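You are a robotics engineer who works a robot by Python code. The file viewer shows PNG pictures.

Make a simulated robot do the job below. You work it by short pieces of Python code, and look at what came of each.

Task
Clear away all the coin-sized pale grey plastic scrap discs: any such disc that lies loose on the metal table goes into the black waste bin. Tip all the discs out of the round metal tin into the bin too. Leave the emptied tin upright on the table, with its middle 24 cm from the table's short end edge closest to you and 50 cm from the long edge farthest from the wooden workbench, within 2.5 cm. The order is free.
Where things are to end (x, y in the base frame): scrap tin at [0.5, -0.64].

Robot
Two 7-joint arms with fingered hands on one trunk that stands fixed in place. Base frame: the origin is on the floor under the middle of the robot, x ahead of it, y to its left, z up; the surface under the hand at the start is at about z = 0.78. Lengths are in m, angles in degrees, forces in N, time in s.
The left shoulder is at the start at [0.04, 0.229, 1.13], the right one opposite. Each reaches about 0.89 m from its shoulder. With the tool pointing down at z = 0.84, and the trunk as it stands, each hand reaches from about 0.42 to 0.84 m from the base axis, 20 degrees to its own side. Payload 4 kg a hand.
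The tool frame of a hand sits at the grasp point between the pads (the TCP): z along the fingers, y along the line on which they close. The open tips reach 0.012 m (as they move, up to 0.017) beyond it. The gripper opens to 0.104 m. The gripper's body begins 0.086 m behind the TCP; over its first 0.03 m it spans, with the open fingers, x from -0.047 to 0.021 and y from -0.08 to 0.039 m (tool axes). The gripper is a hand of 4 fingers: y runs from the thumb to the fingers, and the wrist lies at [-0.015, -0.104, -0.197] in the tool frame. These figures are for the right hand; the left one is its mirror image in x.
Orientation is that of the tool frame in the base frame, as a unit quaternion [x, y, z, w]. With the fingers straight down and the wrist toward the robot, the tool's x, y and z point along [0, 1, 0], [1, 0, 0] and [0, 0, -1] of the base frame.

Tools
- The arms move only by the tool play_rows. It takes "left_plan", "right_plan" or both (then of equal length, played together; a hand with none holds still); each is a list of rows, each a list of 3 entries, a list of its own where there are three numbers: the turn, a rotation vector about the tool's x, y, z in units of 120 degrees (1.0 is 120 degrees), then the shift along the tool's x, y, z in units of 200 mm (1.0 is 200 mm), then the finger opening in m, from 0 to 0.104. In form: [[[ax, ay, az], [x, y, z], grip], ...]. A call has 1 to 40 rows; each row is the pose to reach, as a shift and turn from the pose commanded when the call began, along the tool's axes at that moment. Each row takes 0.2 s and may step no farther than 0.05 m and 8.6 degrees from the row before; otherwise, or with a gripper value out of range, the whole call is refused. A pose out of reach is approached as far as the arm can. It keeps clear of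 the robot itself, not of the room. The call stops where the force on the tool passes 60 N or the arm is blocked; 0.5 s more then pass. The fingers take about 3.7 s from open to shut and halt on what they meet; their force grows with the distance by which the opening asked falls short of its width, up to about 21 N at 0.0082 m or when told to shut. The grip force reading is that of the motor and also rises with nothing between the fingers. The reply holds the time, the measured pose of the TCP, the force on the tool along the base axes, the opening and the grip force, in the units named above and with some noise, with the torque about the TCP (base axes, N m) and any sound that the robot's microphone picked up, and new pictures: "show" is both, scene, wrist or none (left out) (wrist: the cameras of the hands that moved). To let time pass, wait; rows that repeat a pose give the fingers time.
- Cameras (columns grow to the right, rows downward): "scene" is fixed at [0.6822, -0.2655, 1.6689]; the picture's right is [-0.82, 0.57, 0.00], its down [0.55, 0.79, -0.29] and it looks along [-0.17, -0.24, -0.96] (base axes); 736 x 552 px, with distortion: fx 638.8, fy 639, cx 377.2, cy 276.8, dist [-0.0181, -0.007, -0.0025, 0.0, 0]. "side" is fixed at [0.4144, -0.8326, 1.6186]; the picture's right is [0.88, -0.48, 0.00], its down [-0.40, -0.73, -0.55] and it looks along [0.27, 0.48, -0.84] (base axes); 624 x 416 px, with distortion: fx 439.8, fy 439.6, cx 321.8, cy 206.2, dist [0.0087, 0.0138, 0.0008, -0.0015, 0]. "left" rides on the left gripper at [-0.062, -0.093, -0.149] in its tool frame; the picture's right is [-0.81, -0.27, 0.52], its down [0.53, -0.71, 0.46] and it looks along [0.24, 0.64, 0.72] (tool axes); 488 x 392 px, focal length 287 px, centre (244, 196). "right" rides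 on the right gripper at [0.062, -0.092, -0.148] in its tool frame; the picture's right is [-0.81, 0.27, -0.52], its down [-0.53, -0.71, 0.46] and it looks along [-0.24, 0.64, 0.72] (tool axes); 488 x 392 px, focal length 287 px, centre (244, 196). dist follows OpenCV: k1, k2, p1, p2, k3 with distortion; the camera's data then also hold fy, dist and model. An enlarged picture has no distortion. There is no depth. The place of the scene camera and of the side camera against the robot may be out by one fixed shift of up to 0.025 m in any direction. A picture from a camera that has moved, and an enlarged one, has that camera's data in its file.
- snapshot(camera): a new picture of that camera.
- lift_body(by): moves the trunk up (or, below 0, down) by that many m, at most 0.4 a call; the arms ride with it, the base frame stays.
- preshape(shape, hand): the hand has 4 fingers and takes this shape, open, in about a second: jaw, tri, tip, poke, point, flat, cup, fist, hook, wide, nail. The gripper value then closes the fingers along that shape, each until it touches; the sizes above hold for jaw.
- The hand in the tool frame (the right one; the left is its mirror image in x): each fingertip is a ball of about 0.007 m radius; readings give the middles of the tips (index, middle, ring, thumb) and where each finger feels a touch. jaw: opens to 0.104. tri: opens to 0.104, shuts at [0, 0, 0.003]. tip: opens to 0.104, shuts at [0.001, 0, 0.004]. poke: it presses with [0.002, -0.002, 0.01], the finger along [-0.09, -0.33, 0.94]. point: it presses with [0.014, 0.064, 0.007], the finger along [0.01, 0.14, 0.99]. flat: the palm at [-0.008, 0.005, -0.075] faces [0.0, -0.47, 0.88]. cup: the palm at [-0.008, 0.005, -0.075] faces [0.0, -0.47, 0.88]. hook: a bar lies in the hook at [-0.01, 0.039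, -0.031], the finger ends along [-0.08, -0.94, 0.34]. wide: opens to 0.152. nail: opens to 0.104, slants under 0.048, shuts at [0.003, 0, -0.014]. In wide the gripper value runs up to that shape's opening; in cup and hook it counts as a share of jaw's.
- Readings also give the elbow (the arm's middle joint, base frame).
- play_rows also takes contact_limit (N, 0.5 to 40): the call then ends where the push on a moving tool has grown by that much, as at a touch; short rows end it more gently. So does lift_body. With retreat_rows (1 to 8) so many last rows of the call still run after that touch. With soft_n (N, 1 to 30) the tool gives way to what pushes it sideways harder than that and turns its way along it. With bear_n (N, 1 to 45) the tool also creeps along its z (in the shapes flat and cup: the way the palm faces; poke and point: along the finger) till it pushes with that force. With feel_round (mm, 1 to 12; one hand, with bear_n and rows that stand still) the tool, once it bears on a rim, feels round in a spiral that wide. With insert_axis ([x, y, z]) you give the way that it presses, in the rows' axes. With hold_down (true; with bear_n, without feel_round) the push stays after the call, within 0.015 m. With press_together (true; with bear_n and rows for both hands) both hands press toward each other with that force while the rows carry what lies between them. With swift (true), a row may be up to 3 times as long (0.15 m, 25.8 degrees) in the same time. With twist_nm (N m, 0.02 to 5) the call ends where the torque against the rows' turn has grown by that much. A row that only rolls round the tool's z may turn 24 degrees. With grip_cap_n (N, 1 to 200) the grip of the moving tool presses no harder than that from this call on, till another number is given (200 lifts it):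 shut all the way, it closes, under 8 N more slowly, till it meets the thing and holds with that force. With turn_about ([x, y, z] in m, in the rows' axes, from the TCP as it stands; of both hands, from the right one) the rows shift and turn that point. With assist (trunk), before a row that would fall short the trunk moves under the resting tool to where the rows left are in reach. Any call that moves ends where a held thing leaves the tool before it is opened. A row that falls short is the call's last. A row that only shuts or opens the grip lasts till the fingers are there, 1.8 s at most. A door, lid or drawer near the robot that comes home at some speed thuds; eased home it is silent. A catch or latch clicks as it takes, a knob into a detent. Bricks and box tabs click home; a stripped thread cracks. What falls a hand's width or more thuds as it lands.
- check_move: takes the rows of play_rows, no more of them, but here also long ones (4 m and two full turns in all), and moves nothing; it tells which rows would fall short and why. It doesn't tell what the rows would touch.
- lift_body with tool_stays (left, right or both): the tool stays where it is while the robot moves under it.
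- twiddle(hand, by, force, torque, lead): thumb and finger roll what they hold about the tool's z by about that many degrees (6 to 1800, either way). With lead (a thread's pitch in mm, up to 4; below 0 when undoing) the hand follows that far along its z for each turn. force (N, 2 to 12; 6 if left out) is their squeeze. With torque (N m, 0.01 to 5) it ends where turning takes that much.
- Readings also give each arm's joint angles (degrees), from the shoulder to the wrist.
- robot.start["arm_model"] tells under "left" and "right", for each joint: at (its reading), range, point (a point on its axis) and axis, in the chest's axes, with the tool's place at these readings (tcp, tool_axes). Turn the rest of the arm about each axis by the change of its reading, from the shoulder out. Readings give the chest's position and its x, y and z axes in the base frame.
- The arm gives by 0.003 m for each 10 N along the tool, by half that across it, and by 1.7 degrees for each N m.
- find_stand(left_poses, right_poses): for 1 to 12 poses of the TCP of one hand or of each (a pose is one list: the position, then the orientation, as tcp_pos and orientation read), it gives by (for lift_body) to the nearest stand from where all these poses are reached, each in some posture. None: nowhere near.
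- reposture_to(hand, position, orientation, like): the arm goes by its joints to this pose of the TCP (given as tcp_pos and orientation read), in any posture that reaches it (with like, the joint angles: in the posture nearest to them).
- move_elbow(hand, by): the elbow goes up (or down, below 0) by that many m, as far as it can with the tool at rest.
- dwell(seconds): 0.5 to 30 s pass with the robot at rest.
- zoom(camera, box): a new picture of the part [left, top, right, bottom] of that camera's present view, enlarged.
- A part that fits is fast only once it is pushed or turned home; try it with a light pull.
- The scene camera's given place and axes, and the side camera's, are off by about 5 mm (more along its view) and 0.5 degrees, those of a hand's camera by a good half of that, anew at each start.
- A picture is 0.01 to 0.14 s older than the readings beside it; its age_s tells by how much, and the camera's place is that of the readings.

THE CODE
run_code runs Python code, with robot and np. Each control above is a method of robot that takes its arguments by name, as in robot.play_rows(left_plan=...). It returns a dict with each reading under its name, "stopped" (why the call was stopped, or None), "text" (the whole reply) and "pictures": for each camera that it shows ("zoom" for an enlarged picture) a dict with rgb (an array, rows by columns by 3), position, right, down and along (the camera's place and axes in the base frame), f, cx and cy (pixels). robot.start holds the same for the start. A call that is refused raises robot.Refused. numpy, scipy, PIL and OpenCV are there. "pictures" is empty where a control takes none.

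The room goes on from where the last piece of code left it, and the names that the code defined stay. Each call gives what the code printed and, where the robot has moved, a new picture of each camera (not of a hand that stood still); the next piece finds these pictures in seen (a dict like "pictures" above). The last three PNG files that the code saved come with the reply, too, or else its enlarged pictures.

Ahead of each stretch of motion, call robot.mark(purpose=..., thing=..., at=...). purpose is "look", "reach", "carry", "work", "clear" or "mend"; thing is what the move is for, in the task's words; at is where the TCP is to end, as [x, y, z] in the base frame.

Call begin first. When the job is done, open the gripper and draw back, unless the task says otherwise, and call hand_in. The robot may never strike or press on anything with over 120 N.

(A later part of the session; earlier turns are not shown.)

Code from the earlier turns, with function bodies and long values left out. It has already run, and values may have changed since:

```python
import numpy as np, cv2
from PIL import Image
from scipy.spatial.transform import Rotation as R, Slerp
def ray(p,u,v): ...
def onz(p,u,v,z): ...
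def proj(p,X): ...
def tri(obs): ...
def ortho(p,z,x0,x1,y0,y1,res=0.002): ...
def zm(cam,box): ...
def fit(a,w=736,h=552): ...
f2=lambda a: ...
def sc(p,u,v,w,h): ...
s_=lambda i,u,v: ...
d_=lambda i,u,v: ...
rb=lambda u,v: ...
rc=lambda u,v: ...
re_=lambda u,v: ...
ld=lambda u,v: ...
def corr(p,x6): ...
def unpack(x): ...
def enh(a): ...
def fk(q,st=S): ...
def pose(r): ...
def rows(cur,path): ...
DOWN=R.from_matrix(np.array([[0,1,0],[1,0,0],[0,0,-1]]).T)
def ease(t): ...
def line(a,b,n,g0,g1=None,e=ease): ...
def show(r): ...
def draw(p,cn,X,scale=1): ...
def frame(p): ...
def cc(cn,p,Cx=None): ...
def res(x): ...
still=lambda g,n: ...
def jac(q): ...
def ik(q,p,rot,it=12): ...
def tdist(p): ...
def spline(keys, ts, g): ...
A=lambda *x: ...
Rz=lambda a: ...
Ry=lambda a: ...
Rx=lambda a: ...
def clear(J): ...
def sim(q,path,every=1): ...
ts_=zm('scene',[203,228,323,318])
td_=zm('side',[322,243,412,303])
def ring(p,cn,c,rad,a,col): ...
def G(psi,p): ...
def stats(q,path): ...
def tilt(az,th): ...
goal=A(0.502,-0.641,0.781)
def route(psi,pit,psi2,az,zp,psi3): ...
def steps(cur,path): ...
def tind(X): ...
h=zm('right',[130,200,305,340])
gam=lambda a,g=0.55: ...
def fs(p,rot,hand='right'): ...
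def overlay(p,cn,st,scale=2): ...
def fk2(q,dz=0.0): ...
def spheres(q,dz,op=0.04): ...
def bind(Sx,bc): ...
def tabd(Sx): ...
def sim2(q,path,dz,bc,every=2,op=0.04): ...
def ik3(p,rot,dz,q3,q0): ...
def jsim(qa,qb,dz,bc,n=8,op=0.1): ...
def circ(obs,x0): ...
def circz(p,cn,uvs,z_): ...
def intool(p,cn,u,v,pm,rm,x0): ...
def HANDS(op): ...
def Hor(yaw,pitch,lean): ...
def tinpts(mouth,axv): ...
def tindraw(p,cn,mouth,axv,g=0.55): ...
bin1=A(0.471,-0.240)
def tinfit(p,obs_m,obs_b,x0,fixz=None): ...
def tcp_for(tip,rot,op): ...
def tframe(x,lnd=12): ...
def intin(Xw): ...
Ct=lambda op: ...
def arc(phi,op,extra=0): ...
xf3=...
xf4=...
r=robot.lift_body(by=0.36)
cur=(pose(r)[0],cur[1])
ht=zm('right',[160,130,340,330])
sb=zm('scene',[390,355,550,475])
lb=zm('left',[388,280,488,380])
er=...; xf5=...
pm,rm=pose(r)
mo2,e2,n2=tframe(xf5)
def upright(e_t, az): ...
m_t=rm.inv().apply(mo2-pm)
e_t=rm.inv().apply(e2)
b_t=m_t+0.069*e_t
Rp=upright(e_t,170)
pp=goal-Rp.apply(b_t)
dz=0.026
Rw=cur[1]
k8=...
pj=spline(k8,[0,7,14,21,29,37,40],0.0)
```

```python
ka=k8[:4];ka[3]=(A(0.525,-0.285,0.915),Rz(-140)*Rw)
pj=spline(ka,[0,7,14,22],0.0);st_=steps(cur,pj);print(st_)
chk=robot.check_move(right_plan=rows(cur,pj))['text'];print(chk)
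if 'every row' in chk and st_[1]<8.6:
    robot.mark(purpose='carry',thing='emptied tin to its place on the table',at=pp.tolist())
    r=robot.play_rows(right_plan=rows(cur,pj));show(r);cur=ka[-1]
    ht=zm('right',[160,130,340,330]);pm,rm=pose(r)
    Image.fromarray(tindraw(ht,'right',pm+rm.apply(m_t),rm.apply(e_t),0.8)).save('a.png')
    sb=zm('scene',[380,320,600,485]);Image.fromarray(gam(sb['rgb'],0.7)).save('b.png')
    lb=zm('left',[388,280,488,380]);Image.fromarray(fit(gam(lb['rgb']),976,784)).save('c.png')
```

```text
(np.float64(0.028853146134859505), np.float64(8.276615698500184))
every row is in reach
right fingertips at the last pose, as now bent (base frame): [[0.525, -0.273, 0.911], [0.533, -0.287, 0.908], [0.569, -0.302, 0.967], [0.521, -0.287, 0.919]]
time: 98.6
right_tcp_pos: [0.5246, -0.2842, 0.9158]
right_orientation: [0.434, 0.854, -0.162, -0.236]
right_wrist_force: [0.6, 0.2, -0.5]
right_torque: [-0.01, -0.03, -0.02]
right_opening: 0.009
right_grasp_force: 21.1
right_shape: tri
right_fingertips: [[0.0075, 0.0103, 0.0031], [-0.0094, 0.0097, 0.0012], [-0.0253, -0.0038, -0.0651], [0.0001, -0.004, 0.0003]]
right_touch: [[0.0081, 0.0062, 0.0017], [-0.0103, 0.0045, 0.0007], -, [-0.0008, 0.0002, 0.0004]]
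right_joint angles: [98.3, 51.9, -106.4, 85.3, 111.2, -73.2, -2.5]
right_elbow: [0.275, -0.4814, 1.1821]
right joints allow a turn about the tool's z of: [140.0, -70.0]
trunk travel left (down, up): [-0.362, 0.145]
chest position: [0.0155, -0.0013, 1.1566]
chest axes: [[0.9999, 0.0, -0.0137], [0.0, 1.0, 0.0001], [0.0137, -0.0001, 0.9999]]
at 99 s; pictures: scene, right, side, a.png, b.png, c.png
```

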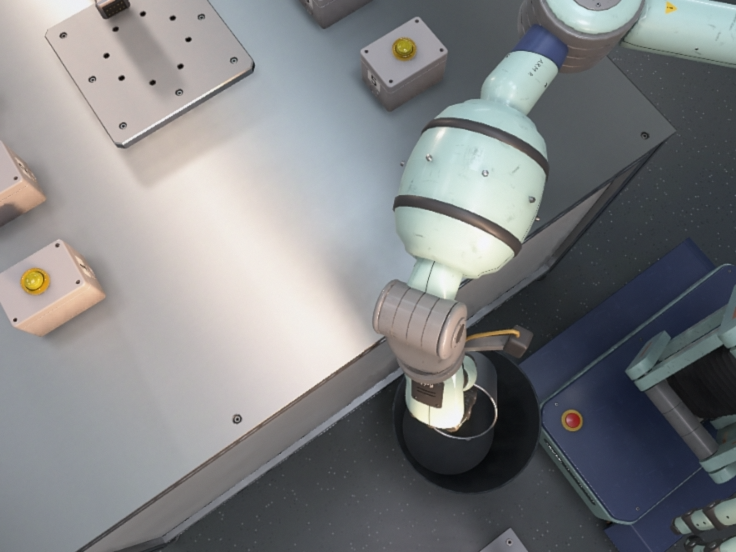

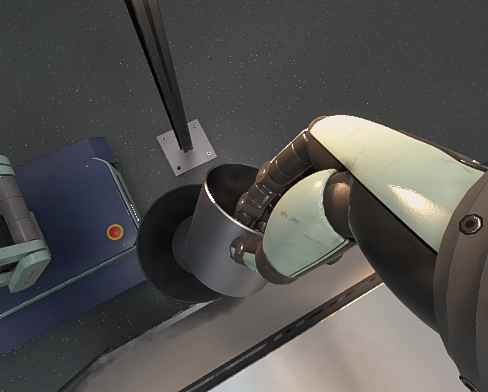

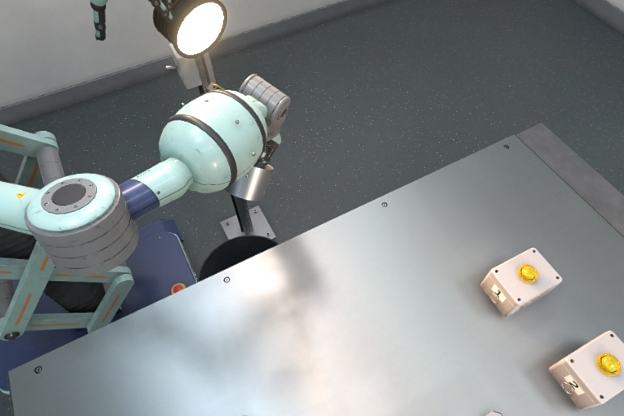

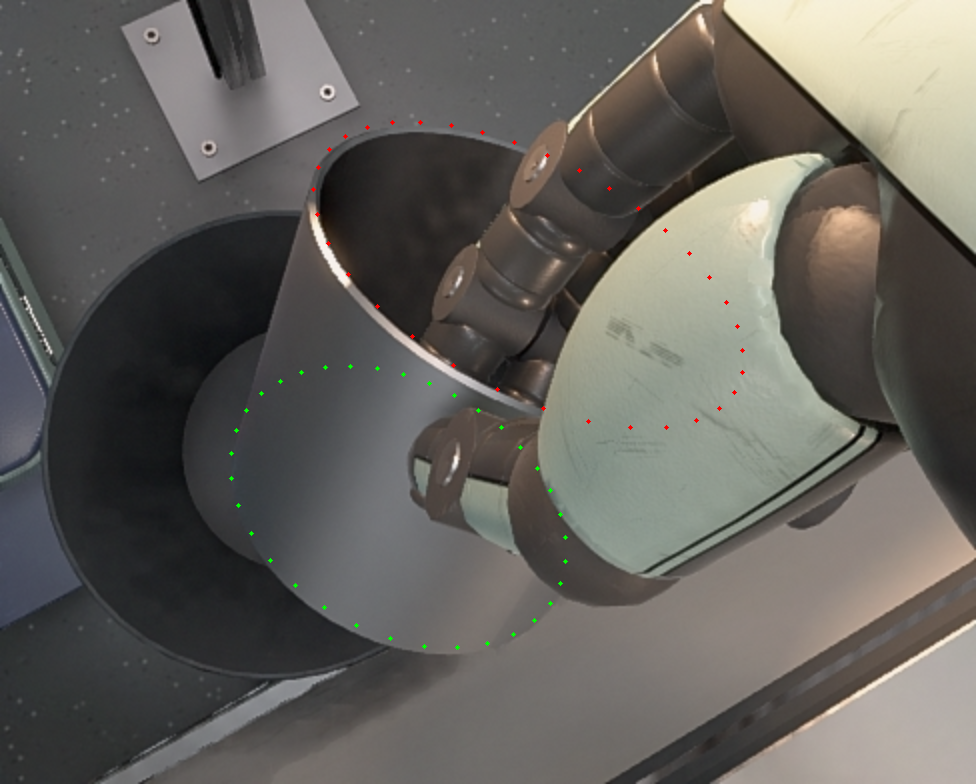

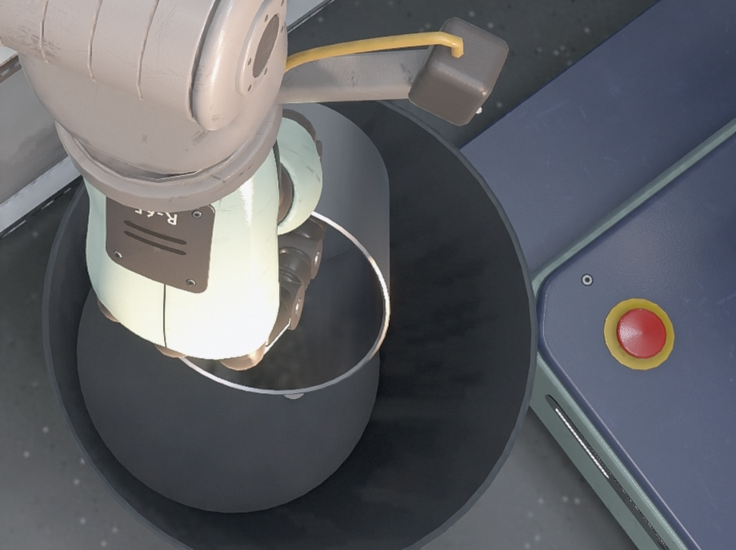

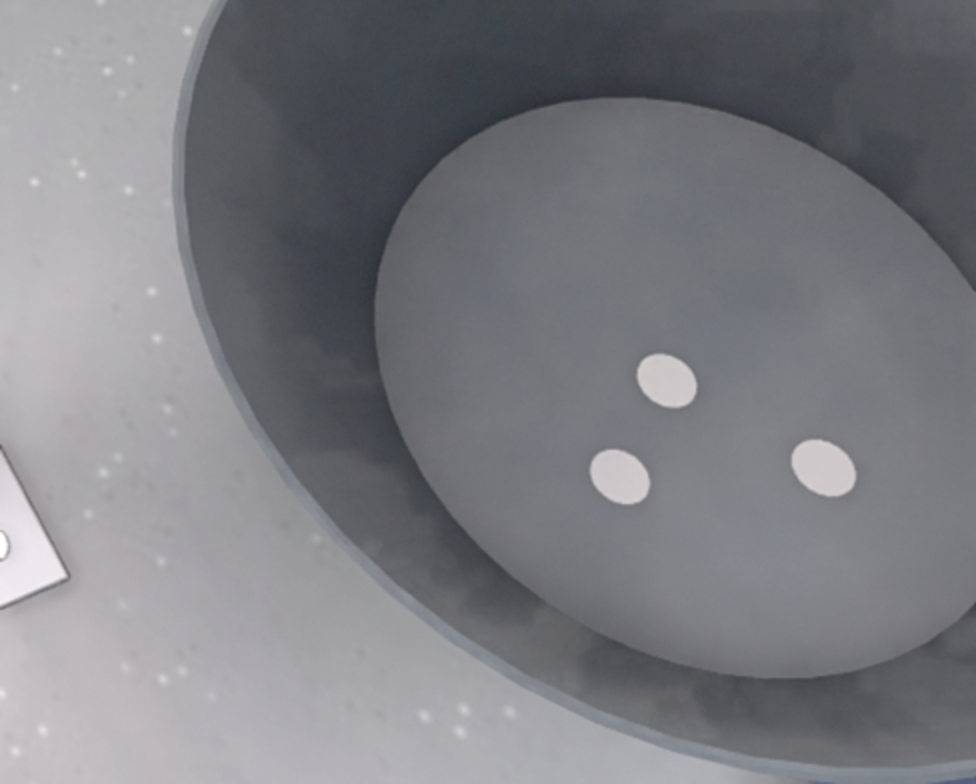

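```python
print('A',tri([(cc('scene',ts_),362,258),(cc('side',td_),323,313),(cc('right',h),295.5,241.5)]))
print('B',tri([(cc('scene',ts_),441,374),(cc('side',td_),261,216),(cc('right',h),200.5,286.5)]))
Image.fromarray(np.hstack([fit(gam(ts_['rgb'][170:450,230:570],0.8),680,560),fit(gam(td_['rgb'][140:330,150:430],0.8),825,560)])).save('a.png')
Image.fromarray(fit(gam(h['rgb'][165:345,120:345],0.7),1125,900)).save('b.png')
kb=[cur,(A(0.505,-0.40,0.925),Slerp([0,1],R.concatenate([cur[1],Rp]))(0.4)),(pp+[0.005,0.03,0.055],Rp),(pp+[0,0,0.02],Rp)]
pk=spline(kb,[0,6,15,19],0.0);print(steps(cur,pk))
Q=sim2(r['right_joint angles'],pk,dz,bin1,3,0.0)
print('tin-table',np.round([min(tdist(x) for X_ in tinpts(p+rot.apply(m_t),rot.apply(e_t)) for x in X_) for p,rot,_ in pk],3))
print(robot.check_move(right_plan=rows(cur,pk))['text'])
```

```text
A (array([ 0.649 , -0.5785,  0.7885]), [np.float64(0.0007042020286979341), np.float64(0.0008184515161972857), np.float64(0.0013431393531622086)])
B (array([ 0.649 , -0.544 ,  0.7887]), [np.float64(0.0005092213560822661), np.float64(0.0008615354901192738), np.float64(0.0012194879944971908)])
(np.float64(0.025614091806621546), np.float64(7.441119029873833))
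0 [ 0.524 -0.291  0.916] [  99.   52. -106.   85.  111.  -73.   -2.] E [ 0.282 -0.484  1.178] W [ 0.564 -0.349  1.128] tab 0.144 bin 0.527(26) e 0.0001
3 [ 0.513 -0.353  0.922] [ 102.   67. -108.   97.  100.  -63.   10.] E [ 0.207 -0.536  1.177] W [ 0.496 -0.413  1.137] tab 0.126 bin 0.535(26) e 0.0001
6 [ 0.501 -0.421  0.924] [ 103.   82. -108.  106.   87.  -53.   22.] E [ 0.125 -0.566  1.162] W [ 0.425 -0.47   1.129] tab 0.128 bin 0.543(26) e 0.0001
9 [ 0.487 -0.492  0.917] [ 102.   95. -110.  112.   66.  -41.   41.] E [ 0.05  -0.575  1.144] W [ 0.356 -0.51   1.098] tab 0.122 bin 0.545(18) e 0.0001
12 [ 0.474 -0.558  0.904] [ 103.  103. -117.  113.   39.  -33.   68.] E [ 0.005 -0.571  1.131] W [ 0.311 -0.538  1.056] tab 0.109 bin 0.547(18) e 0.0001
15 [ 0.467 -0.598  0.885] [ 104.  104. -122.  108.   31.  -27.   75.] E [-0.004 -0.569  1.126] W [ 0.298 -0.568  1.029] tab 0.090 bin 0.543(18) e 0.0001
18 [ 0.463 -0.617  0.859] [ 106.  103. -128.  103.   27.  -21.   79.] E [ 0.002 -0.57   1.123] W [ 0.295 -0.587  1.003] tab 0.063 bin 0.526(18) e 0.0002
tin-table [0.094 0.083 0.07  0.058 0.053 0.052 0.054 0.057 0.059 0.061 0.062 0.066
 0.063 0.06  0.055 0.047 0.035 0.024 0.02 ]
every row is in reach
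right fingertips at the last pose, as now bent (base frame): [[0.475, -0.615, 0.862], [0.467, -0.628, 0.859], [0.423, -0.639, 0.913], [0.459, -0.614, 0.859]]
at 99 s; pictures: scene, side, a.png, b.png
```

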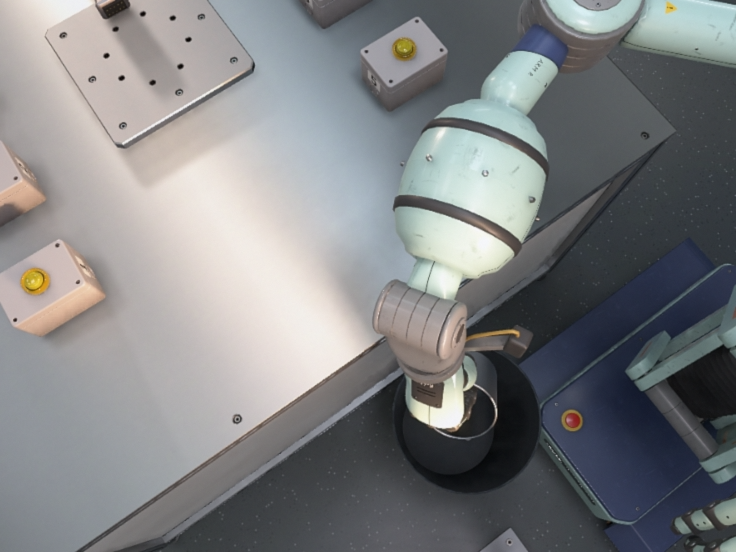

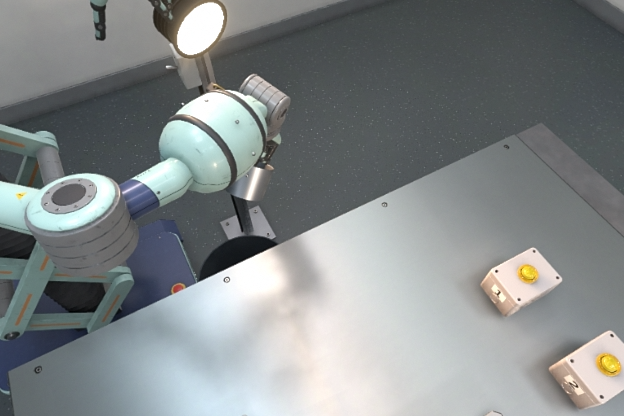

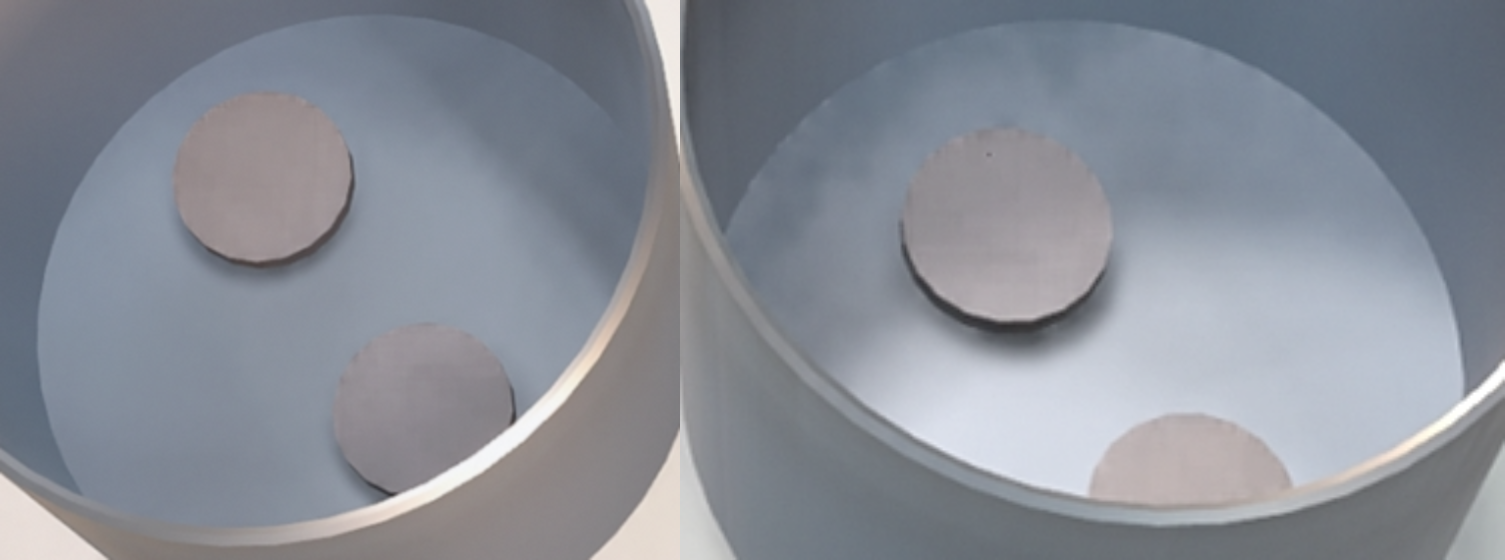

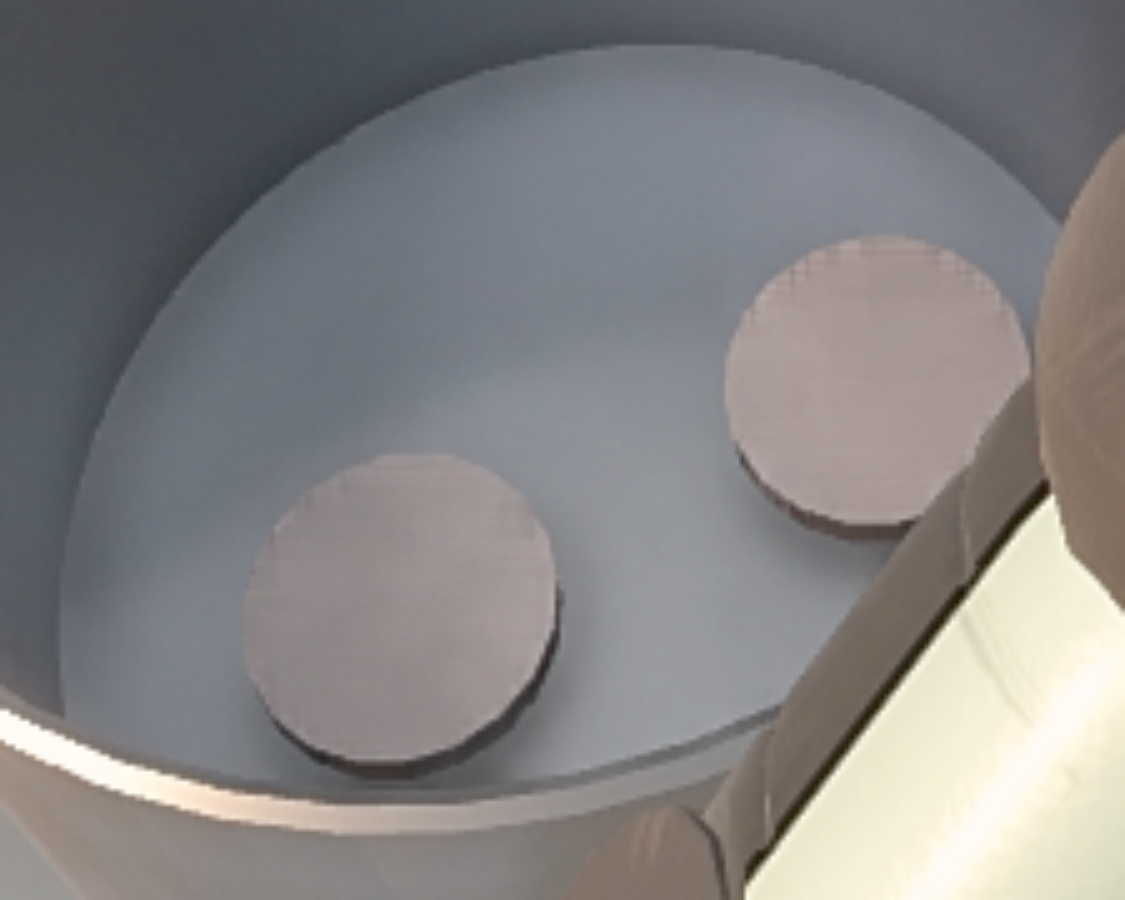

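```python
r=robot.play_rows(right_plan=rows(cur,pk));show(r);cur=kb[-1]
ht=zm('right',[160,130,340,330]);pm,rm=pose(r)
Image.fromarray(tindraw(ht,'right',pm+rm.apply(m_t),rm.apply(e_t),0.8)).save('a.png')
sb=zm('scene',[250,110,380,208]);Image.fromarray(fit(tindraw(sb,'scene',pm+rm.apply(m_t),rm.apply(e_t),0.9),1104,828)).save('b.png')
sd_=zm('side',[255,320,375,400]);Image.fromarray(tindraw(sd_,'side',pm+rm.apply(m_t),rm.apply(e_t),0.9)).save('c.png')
```

```text
time: 103.1
right_tcp_pos: [0.4617, -0.6161, 0.8596]
right_orientation: [0.842, 0.501, 0.181, 0.085]
right_wrist_force: [0.1, 0.8, -0.4]
right_torque: [-0.01, 0.06, 0.0]
right_opening: 0.0068
right_grasp_force: 20.8
right_shape: tri
right_fingertips: [[0.0072, 0.0086, 0.0036], [-0.0076, 0.0093, 0.0022], [-0.0253, -0.0038, -0.0651], [0.0008, -0.0036, 0.0012]]
right_touch: [[0.0079, 0.0051, 0.0021], [-0.0093, 0.0056, 0.0008], -, [0.0, 0.0013, 0.0025]]
right_joint angles: [105.1, 104.3, -126.7, 103.8, 26.9, -21.5, 78.2]
right_elbow: [-0.0134, -0.5683, 1.1219]
right joints allow a turn about the tool's z of: [160.0, -10.0]
trunk travel left (down, up): [-0.362, 0.145]
chest position: [0.0149, -0.0005, 1.1561]
chest axes: [[0.9999, 0.0, -0.0134], [0.0, 1.0, 0.0001], [0.0134, -0.0001, 0.9999]]
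at 103 s; pictures: scene, right, side, a.png, b.png, c.png
```

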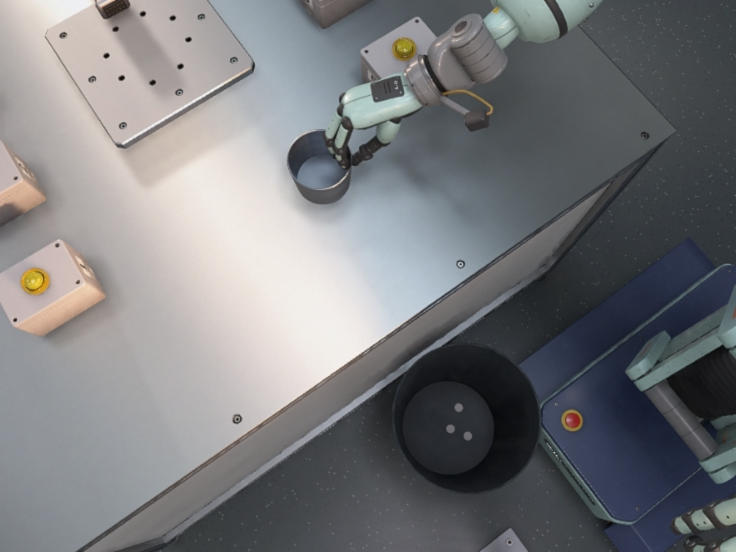

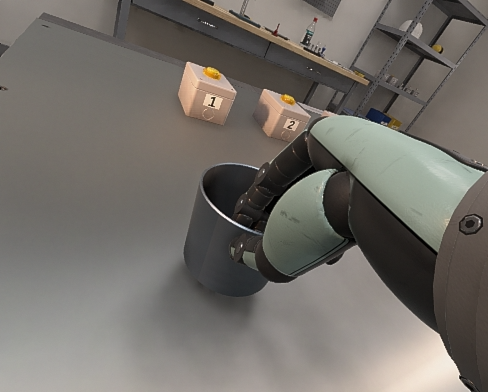

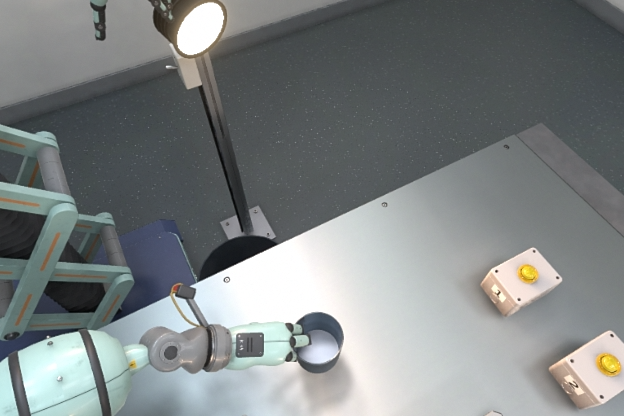

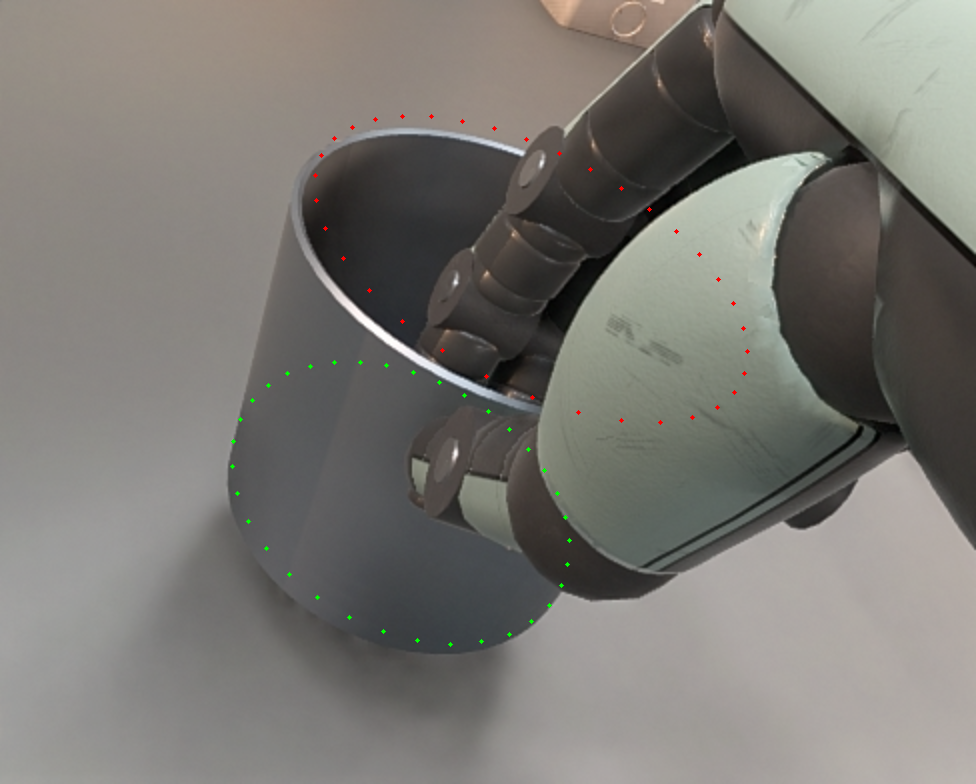

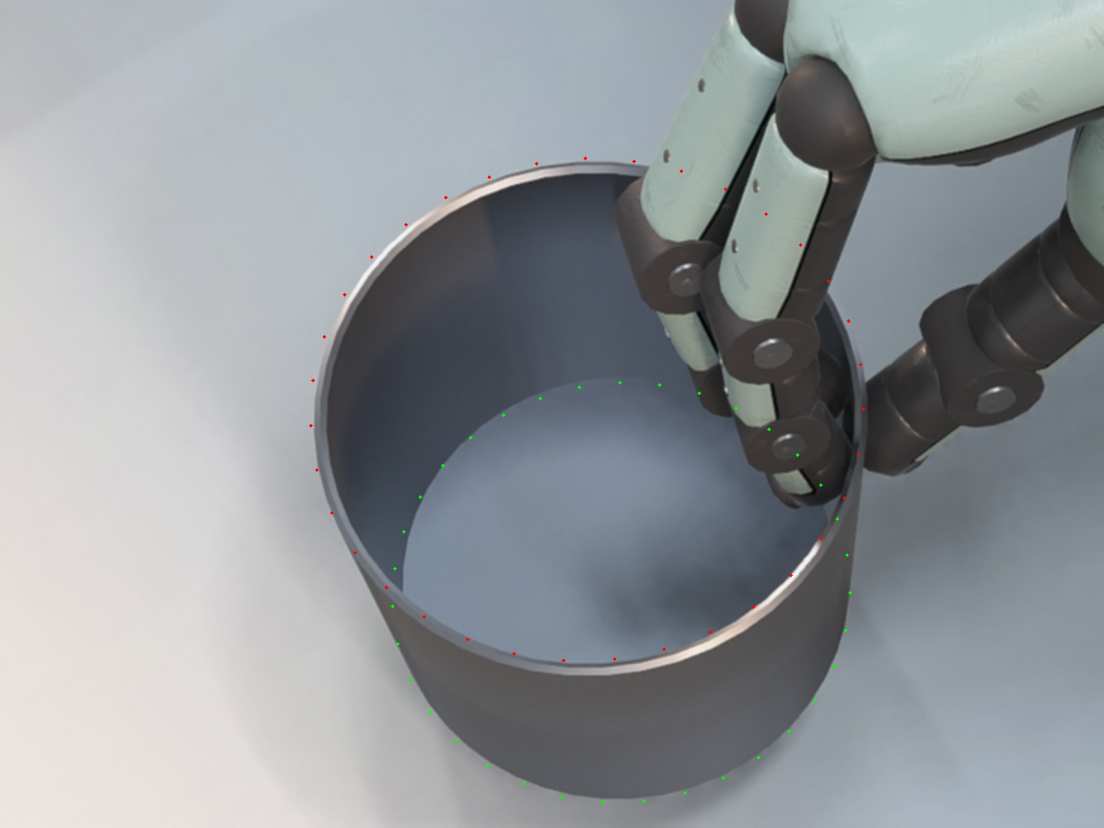

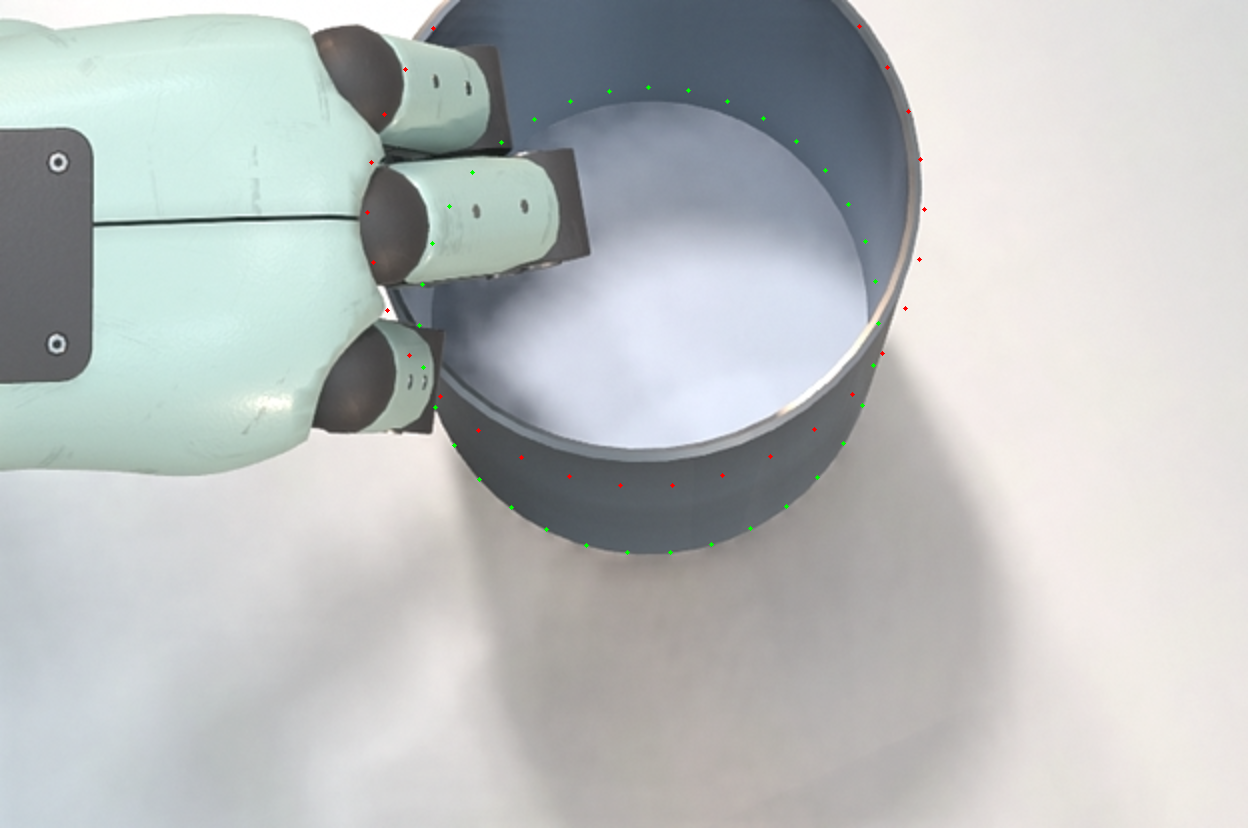

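```python
tgt=(cur[0]+[0.002,-0.001,-0.0235],Rx(2)*cur[1])
r=robot.play_rows(right_plan=rows(cur,line(cur,tgt,7,0.0,e=lambda t:1-(1-t)**1.6)),contact_limit=2.5);show(r)
cur=pose(r)
sb=zm('scene',[250,110,380,208]);Image.fromarray(fit(tindraw(sb,'scene',goal+[0,0,0.069],A(0,0,-1),0.9),1104,828)).save('b.png')
sd_=zm('side',[255,300,375,380]);Image.fromarray(tindraw(sd_,'side',goal+[0,0,0.069],A(0,0,-1),0.9)).save('c.png')
```

```text
time: 105.1
right_tcp_pos: [0.4649, -0.6181, 0.8393]
right_orientation: [0.844, 0.497, 0.189, 0.07]
right_wrist_force: [0.2, 0.8, -0.3]
right_torque: [0.0, 0.02, 0.0]
right_opening: 0.0069
right_grasp_force: 21.4
right_shape: tri
right_fingertips: [[0.0083, 0.0101, 0.0032], [-0.0086, 0.0094, 0.0025], [-0.0253, -0.0038, -0.0651], [0.0008, -0.0036, 0.0012]]
right_touch: [[0.0082, 0.0062, 0.0022], [-0.0093, 0.0051, 0.0007], -, [0.0014, 0.0009, 0.0012]]
right_joint angles: [100.1, 101.3, -126.8, 100.7, 19.3, -17.5, 89.9]
right_elbow: [-0.0016, -0.5727, 1.1329]
right joints allow a turn about the tool's z of: [170.0, -360.0]
trunk travel left (down, up): [-0.362, 0.145]
chest position: [0.0153, 0.0002, 1.1568]
chest axes: [[0.9999, 0.0, -0.0134], [0.0, 1.0, 0.0001], [0.0134, -0.0001, 0.9999]]
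stopped in row 7 (right hand): the force on the tool changed by as much as was asked; the commanded pose now lies on the row's line, as far along as the tool got
at 105 s; pictures: scene, right, side, b.png, c.png
```

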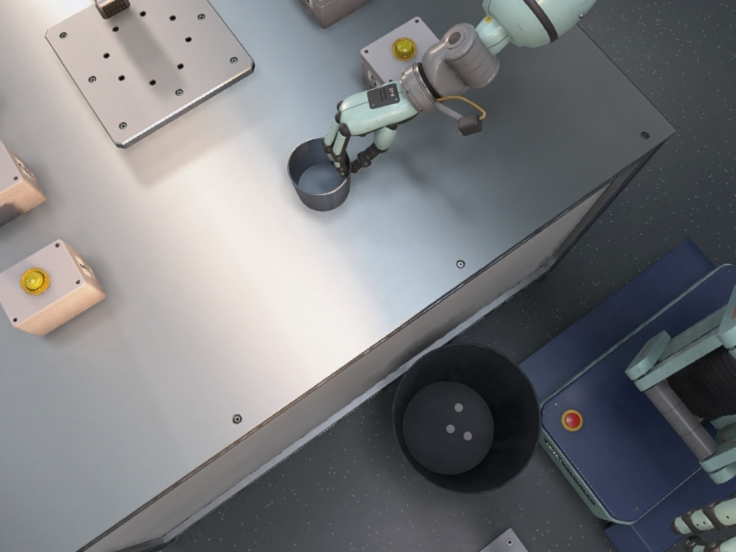

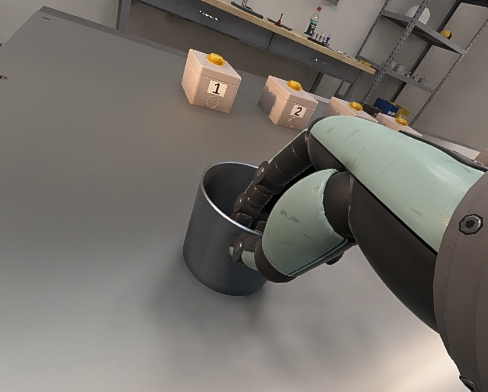

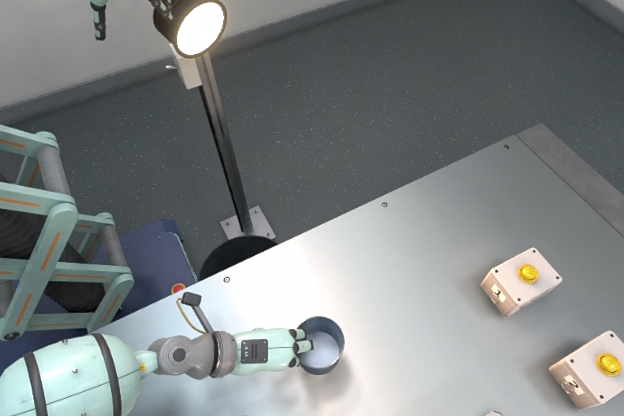

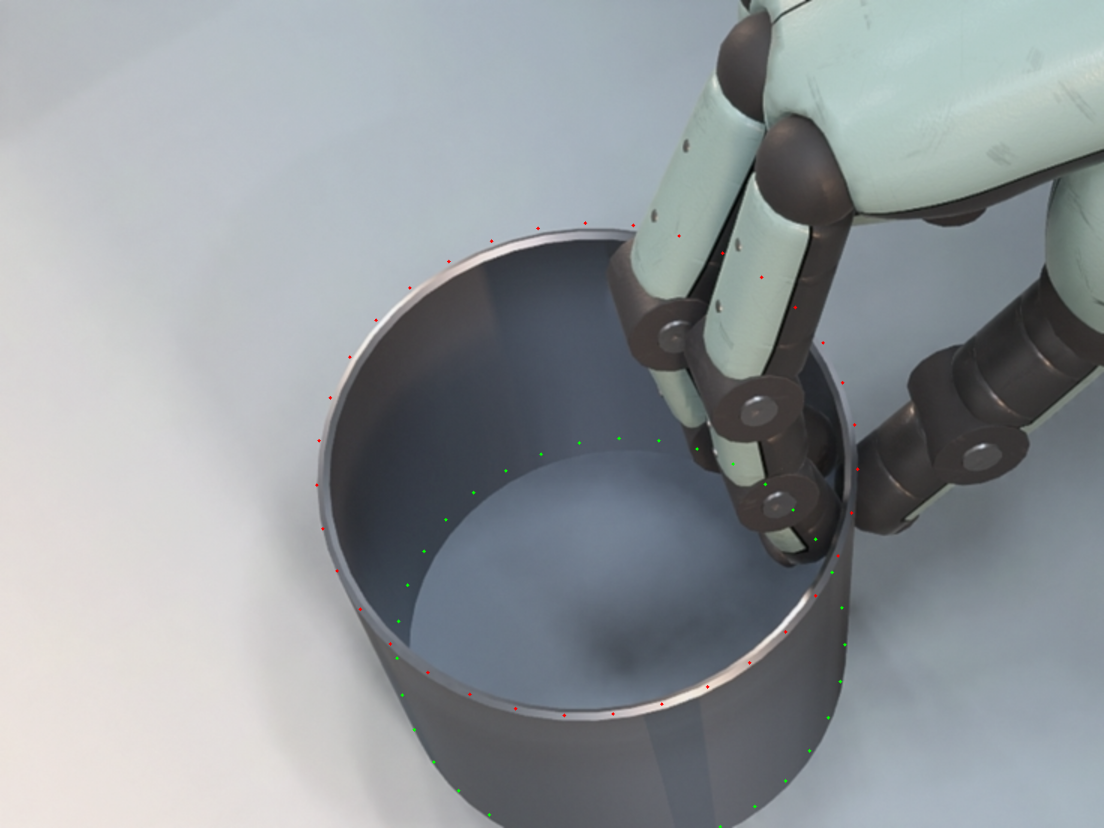

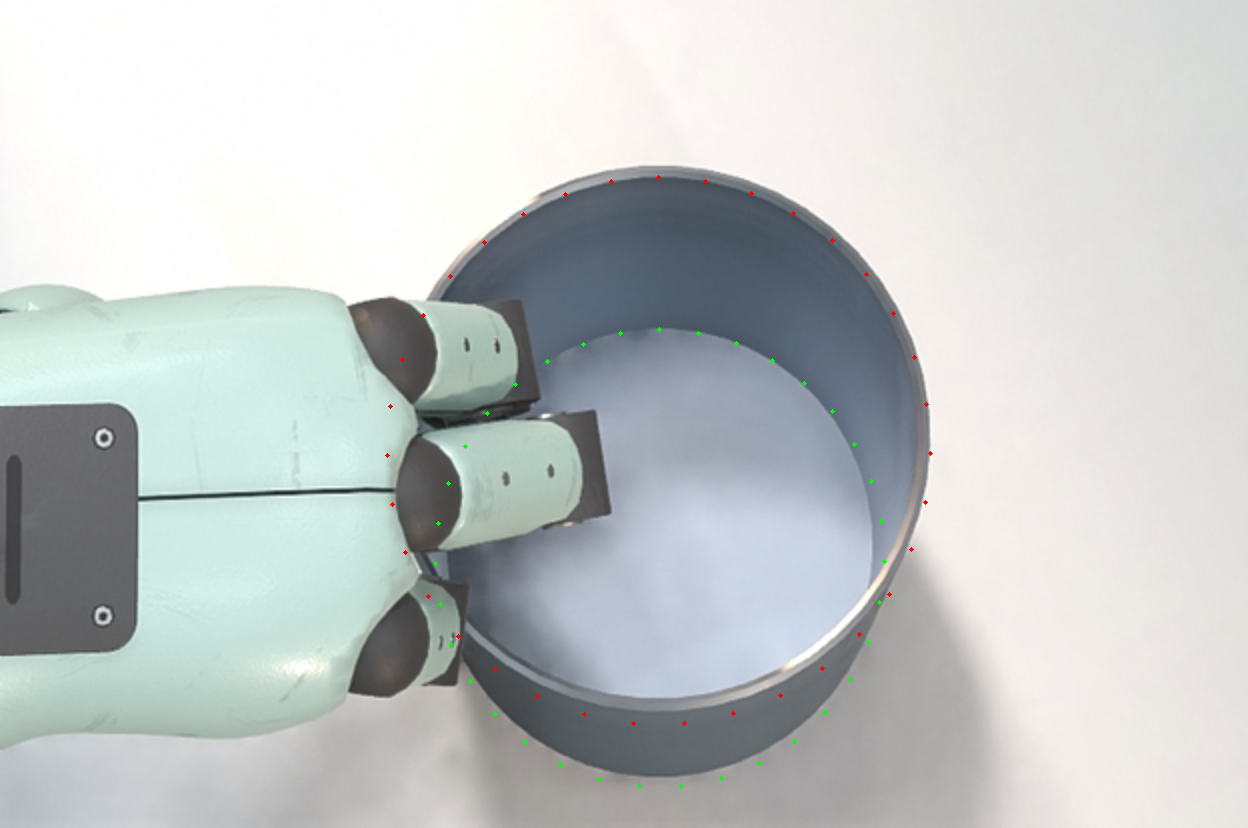

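```python
FR=Rz(5)*Ry(-8)*DOWN
pfar=A(0.471+0.1435,-0.240+0.0125,0.335);dzl=-0.305
ppre=pfar+[0,0,dz-dzl]
sl=Slerp([0,1],R.concatenate([cur[1],FR]))
kc=[cur,(cur[0]+[0,0,0.045],Slerp([0,1],R.concatenate([cur[1],Rp]))(0.8)),(A(0.49,-0.52,0.93),Ry(8)*sl(0.6)),(A(0.59,-0.33,0.93),Ry(8)*FR)]
pl=spline(kc,[0,3,8,15],[0.035,0.045,0.07,0.104]);print(steps(cur,pl))
Q=sim2(r['right_joint angles'],pl,dz,bin1,2)
qF,e=ik3(ppre,FR,dz,-10,[15,8,-10,78,5,-45,10]);print(qF,e)
jsim(Q[-1],qF,dz,bin1,8)
print(robot.check_move(right_plan=rows(cur,pl))['text'])
pend=A(0.5974+0.1435,-0.2203+0.0125,0.335)
_=sim2(qF,line((pfar,FR),(pend,FR),5,0),dzl,(0.1,0.9),1)
```

```text
(np.float64(0.04098766880077015), np.float64(6.915059922176561))
0 [ 0.465 -0.618  0.848] [  99.  101. -124.  101.   22.  -18.   88.] E [ 0.013 -0.572  1.133] W [ 0.297 -0.592  0.993] tab 0.048 bin 0.508(18) e 0.0001
2 [ 0.465 -0.618  0.884] [  93.  103. -114.  104.   33.  -22.   76.] E [ 0.001 -0.571  1.141] W [ 0.297 -0.589  1.029] tab 0.083 bin 0.540(18) e 0.0002
4 [ 0.47  -0.594  0.909] [  86.  102. -101.  106.   54.  -28.   53.] E [ 0.009 -0.572  1.153] W [ 0.314 -0.578  1.068] tab 0.110 bin 0.557(18) e 0.0001
6 [ 0.483 -0.545  0.927] [ 85.  97. -93. 107.  69. -40.  34.] E [ 0.038 -0.575  1.154] W [ 0.35  -0.548  1.107] tab 0.132 bin 0.563(18) e 0.0001
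8 [ 0.501 -0.493  0.93 ] [ 86.  91. -92. 109.  70. -46.  33.] E [ 0.073 -0.574  1.152] W [ 0.381 -0.506  1.118] tab 0.136 bin 0.557(18) e 0.0001
10 [ 0.536 -0.423  0.93 ] [ 87.  81. -91. 109.  67. -51.  38.] E [ 0.133 -0.564  1.149] W [ 0.425 -0.443  1.123] tab 0.137 bin 0.550(18) e 0.0001
12 [ 0.573 -0.358  0.93 ] [ 88.  70. -91. 106.  65. -55.  41.] E [ 0.195 -0.543  1.147] W [ 0.468 -0.383  1.126] tab 0.139 bin 0.549(18) e 0.0001
14 [ 0.59 -0.33  0.93] [ 88.  65. -91. 103.  65. -57.  41.] E [ 0.222 -0.528  1.146] W [ 0.487 -0.356  1.127] tab 0.145 bin 0.549(18) e 0.0001
[ 16.7134  11.5679 -10.      83.0787  10.8218 -52.066    4.2501] 7.778885286539814e-15
[ 0.59 -0.33  0.93] E [ 0.222 -0.528  1.146] tab 0.145 bin 0.550(18)
[ 0.623 -0.285  0.927] E [ 0.252 -0.507  1.118] tab 0.164 bin 0.543(18)
[ 0.648 -0.241  0.921] E [ 0.274 -0.481  1.081] tab 0.182 bin 0.531(18)
[ 0.667 -0.204  0.909] E [ 0.285 -0.454  1.039] tab 0.196 bin 0.515(18)
[ 0.68  -0.181  0.89 ] E [ 0.284 -0.424  0.993] tab 0.150 bin 0.493(18)
[ 0.686 -0.173  0.859] E [ 0.272 -0.393  0.947] tab 0.105 bin 0.461(18)
[ 0.681 -0.18   0.812] E [ 0.248 -0.36   0.905] tab 0.068 bin 0.414(18)
[ 0.66  -0.2    0.747] E [ 0.214 -0.327  0.867] tab 0.051 bin 0.352(18)
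[ 0.614 -0.228  0.666] E [ 0.171 -0.293  0.838] tab 0.059 bin 0.283(18)
every row is in reach
right fingertips at the last pose, as now bent (base frame): [[0.598, -0.32, 0.928], [0.598, -0.336, 0.929], [0.587, -0.355, 0.996], [0.584, -0.328, 0.93]]
0 [ 0.627 -0.226  0.335] [ 19.  11. -10.  80.  11. -51.   4.] E [ 0.183 -0.29   0.511] W [ 0.497 -0.252  0.516] tab 0.048 bin 0.982(14) e 0.0001
1 [ 0.658 -0.221  0.335] [ 25.  10. -11.  72.  11. -49.   3.] E [ 0.214 -0.281  0.524] W [ 0.529 -0.247  0.516] tab 0.057 bin 0.988(7) e 0.0001
2 [ 0.697 -0.215  0.335] [ 32.   8. -12.  59.  11. -45.   2.] E [ 0.254 -0.268  0.548] W [ 0.568 -0.241  0.516] tab 0.070 bin 0.985(7) e 0.0001
3 [ 0.729 -0.21   0.335] [ 40.   6. -12.  46.  12. -39.  -0.] E [ 0.289 -0.257  0.577] W [ 0.6   -0.236  0.516] tab 0.081 bin 0.983(7) e 0.0001
4 [ 0.741 -0.208  0.335] [ 44.   5. -13.  40.  13. -37.  -1.] E [ 0.304 -0.251  0.592] W [ 0.612 -0.234  0.516] tab 0.087 bin 0.984(7) e 0.0001
at 105 s; pictures: scene, side
```

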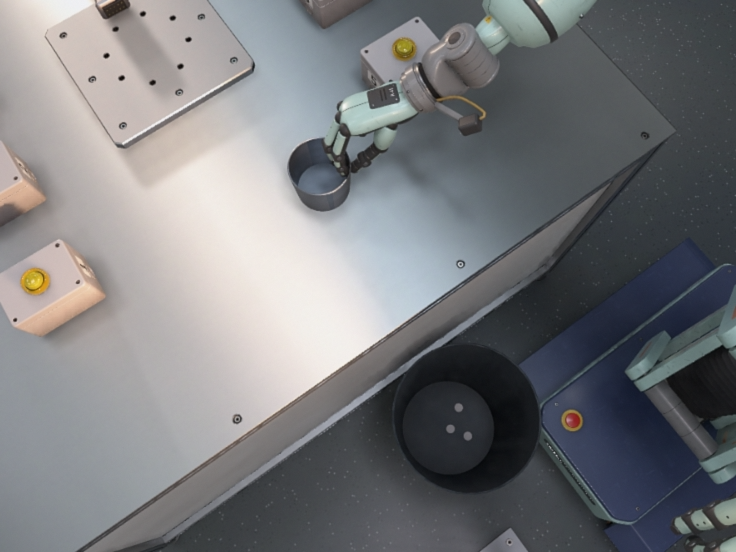

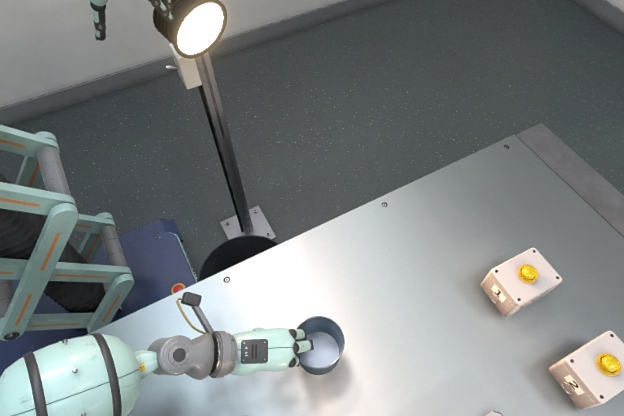

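```python
robot.mark(purpose='clear',thing='emptied tin',at=kc[-1][0].tolist())
r=robot.play_rows(right_plan=still(0.032,1));show(r)
if r['stopped'] is None and 'right_touch' not in r:
    pl=spline(kc,[0,3,8,15],[0.032,0.04,0.05,0.05])
    r=robot.play_rows(right_plan=rows(cur,pl));show(r);cur=kc[-1]
    if r['stopped'] is None and np.abs(np.array(r['right_joint angles'])-Q[-1]).max()<20:
        robot.mark(purpose='mend',thing='waste bin, back to where it stood',at=pfar.tolist())
        r=robot.reposture_to(hand='right',position=ppre.tolist(),orientation=FR.as_quat().tolist(),like=qF.tolist());show(r);cur=(ppre,FR)
```

```text
time: 106.7
right_tcp_pos: [0.4645, -0.6179, 0.8393]
right_orientation: [0.844, 0.497, 0.189, 0.071]
right_wrist_force: [0.2, 0.6, 0.1]
right_mean force: [-0.01, 0.09, 0.18]
right_torque: [-0.01, -0.02, 0.0]
right_opening: 0.0323
right_grasp_force: 0.2
right_shape: tri
right_fingertips: [[0.0088, 0.023, 0.0046], [-0.0075, 0.023, 0.0034], [-0.0246, -0.0069, -0.056], [0.0001, -0.0242, 0.0032]]
right_joint angles: [100.3, 101.4, -126.9, 100.8, 19.1, -17.5, 90.1]
right_elbow: [-0.0016, -0.5727, 1.1329]
right joints allow a turn about the tool's z of: [170.0, -360.0]
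trunk travel left (down, up): [-0.362, 0.145]
chest position: [0.0152, 0.0003, 1.1569]
chest axes: [[0.9999, 0.0, -0.0134], [0.0, 1.0, 0.0001], [0.0134, -0.0001, 0.9999]]
time: 110.1
right_tcp_pos: [0.5868, -0.3262, 0.9306]
right_orientation: [0.676, 0.737, 0.004, -0.003]
right_wrist_force: [0.3, 0.1, 0.5]
right_torque: [-0.03, -0.02, 0.02]
right_opening: 0.0496
right_grasp_force: 0.0
right_shape: tri
right_fingertips: [[0.009, 0.0324, 0.0039], [-0.0085, 0.0319, 0.004], [-0.0256, -0.0073, -0.0547], [-0.0011, -0.0321, 0.0028]]
right_joint angles: [89.4, 66.0, -92.8, 105.9, 64.3, -56.6, 43.3]
right_elbow: [0.21, -0.5324, 1.1553]
right joints allow a turn about the tool's z of: [160.0, -140.0]
trunk travel left (down, up): [-0.362, 0.145]
chest position: [0.0154, 0.0002, 1.1573]
chest axes: [[0.9999, 0.0, -0.0135], [0.0, 1.0, 0.0001], [0.0135, -0.0001, 0.9999]]
time: 114.2
right_tcp_pos: [0.6146, -0.2277, 0.667]
right_orientation: [0.673, 0.736, 0.051, 0.049]
right_wrist_force: [0.1, -0.4, 0.0]
right_torque: [0.0, 0.01, -0.01]
right_opening: 0.0497
right_grasp_force: 0.2
right_shape: tri
right_fingertips: [[0.009, 0.0324, 0.0039], [-0.0085, 0.0319, 0.004], [-0.0256, -0.0073, -0.0547], [-0.0011, -0.0321, 0.0028]]
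right_joint angles: [15.7, 12.0, -10.2, 84.7, 10.6, -52.4, 4.7]
right_elbow: [0.1604, -0.2967, 0.8381]
trunk travel left (down, up): [-0.362, 0.145]
chest position: [0.0155, 0.0003, 1.1571]
chest axes: [[0.9999, 0.0, -0.0136], [0.0, 1.0, 0.0], [0.0136, 0.0, 0.9999]]
at 114 s; pictures: scene, right, side
```

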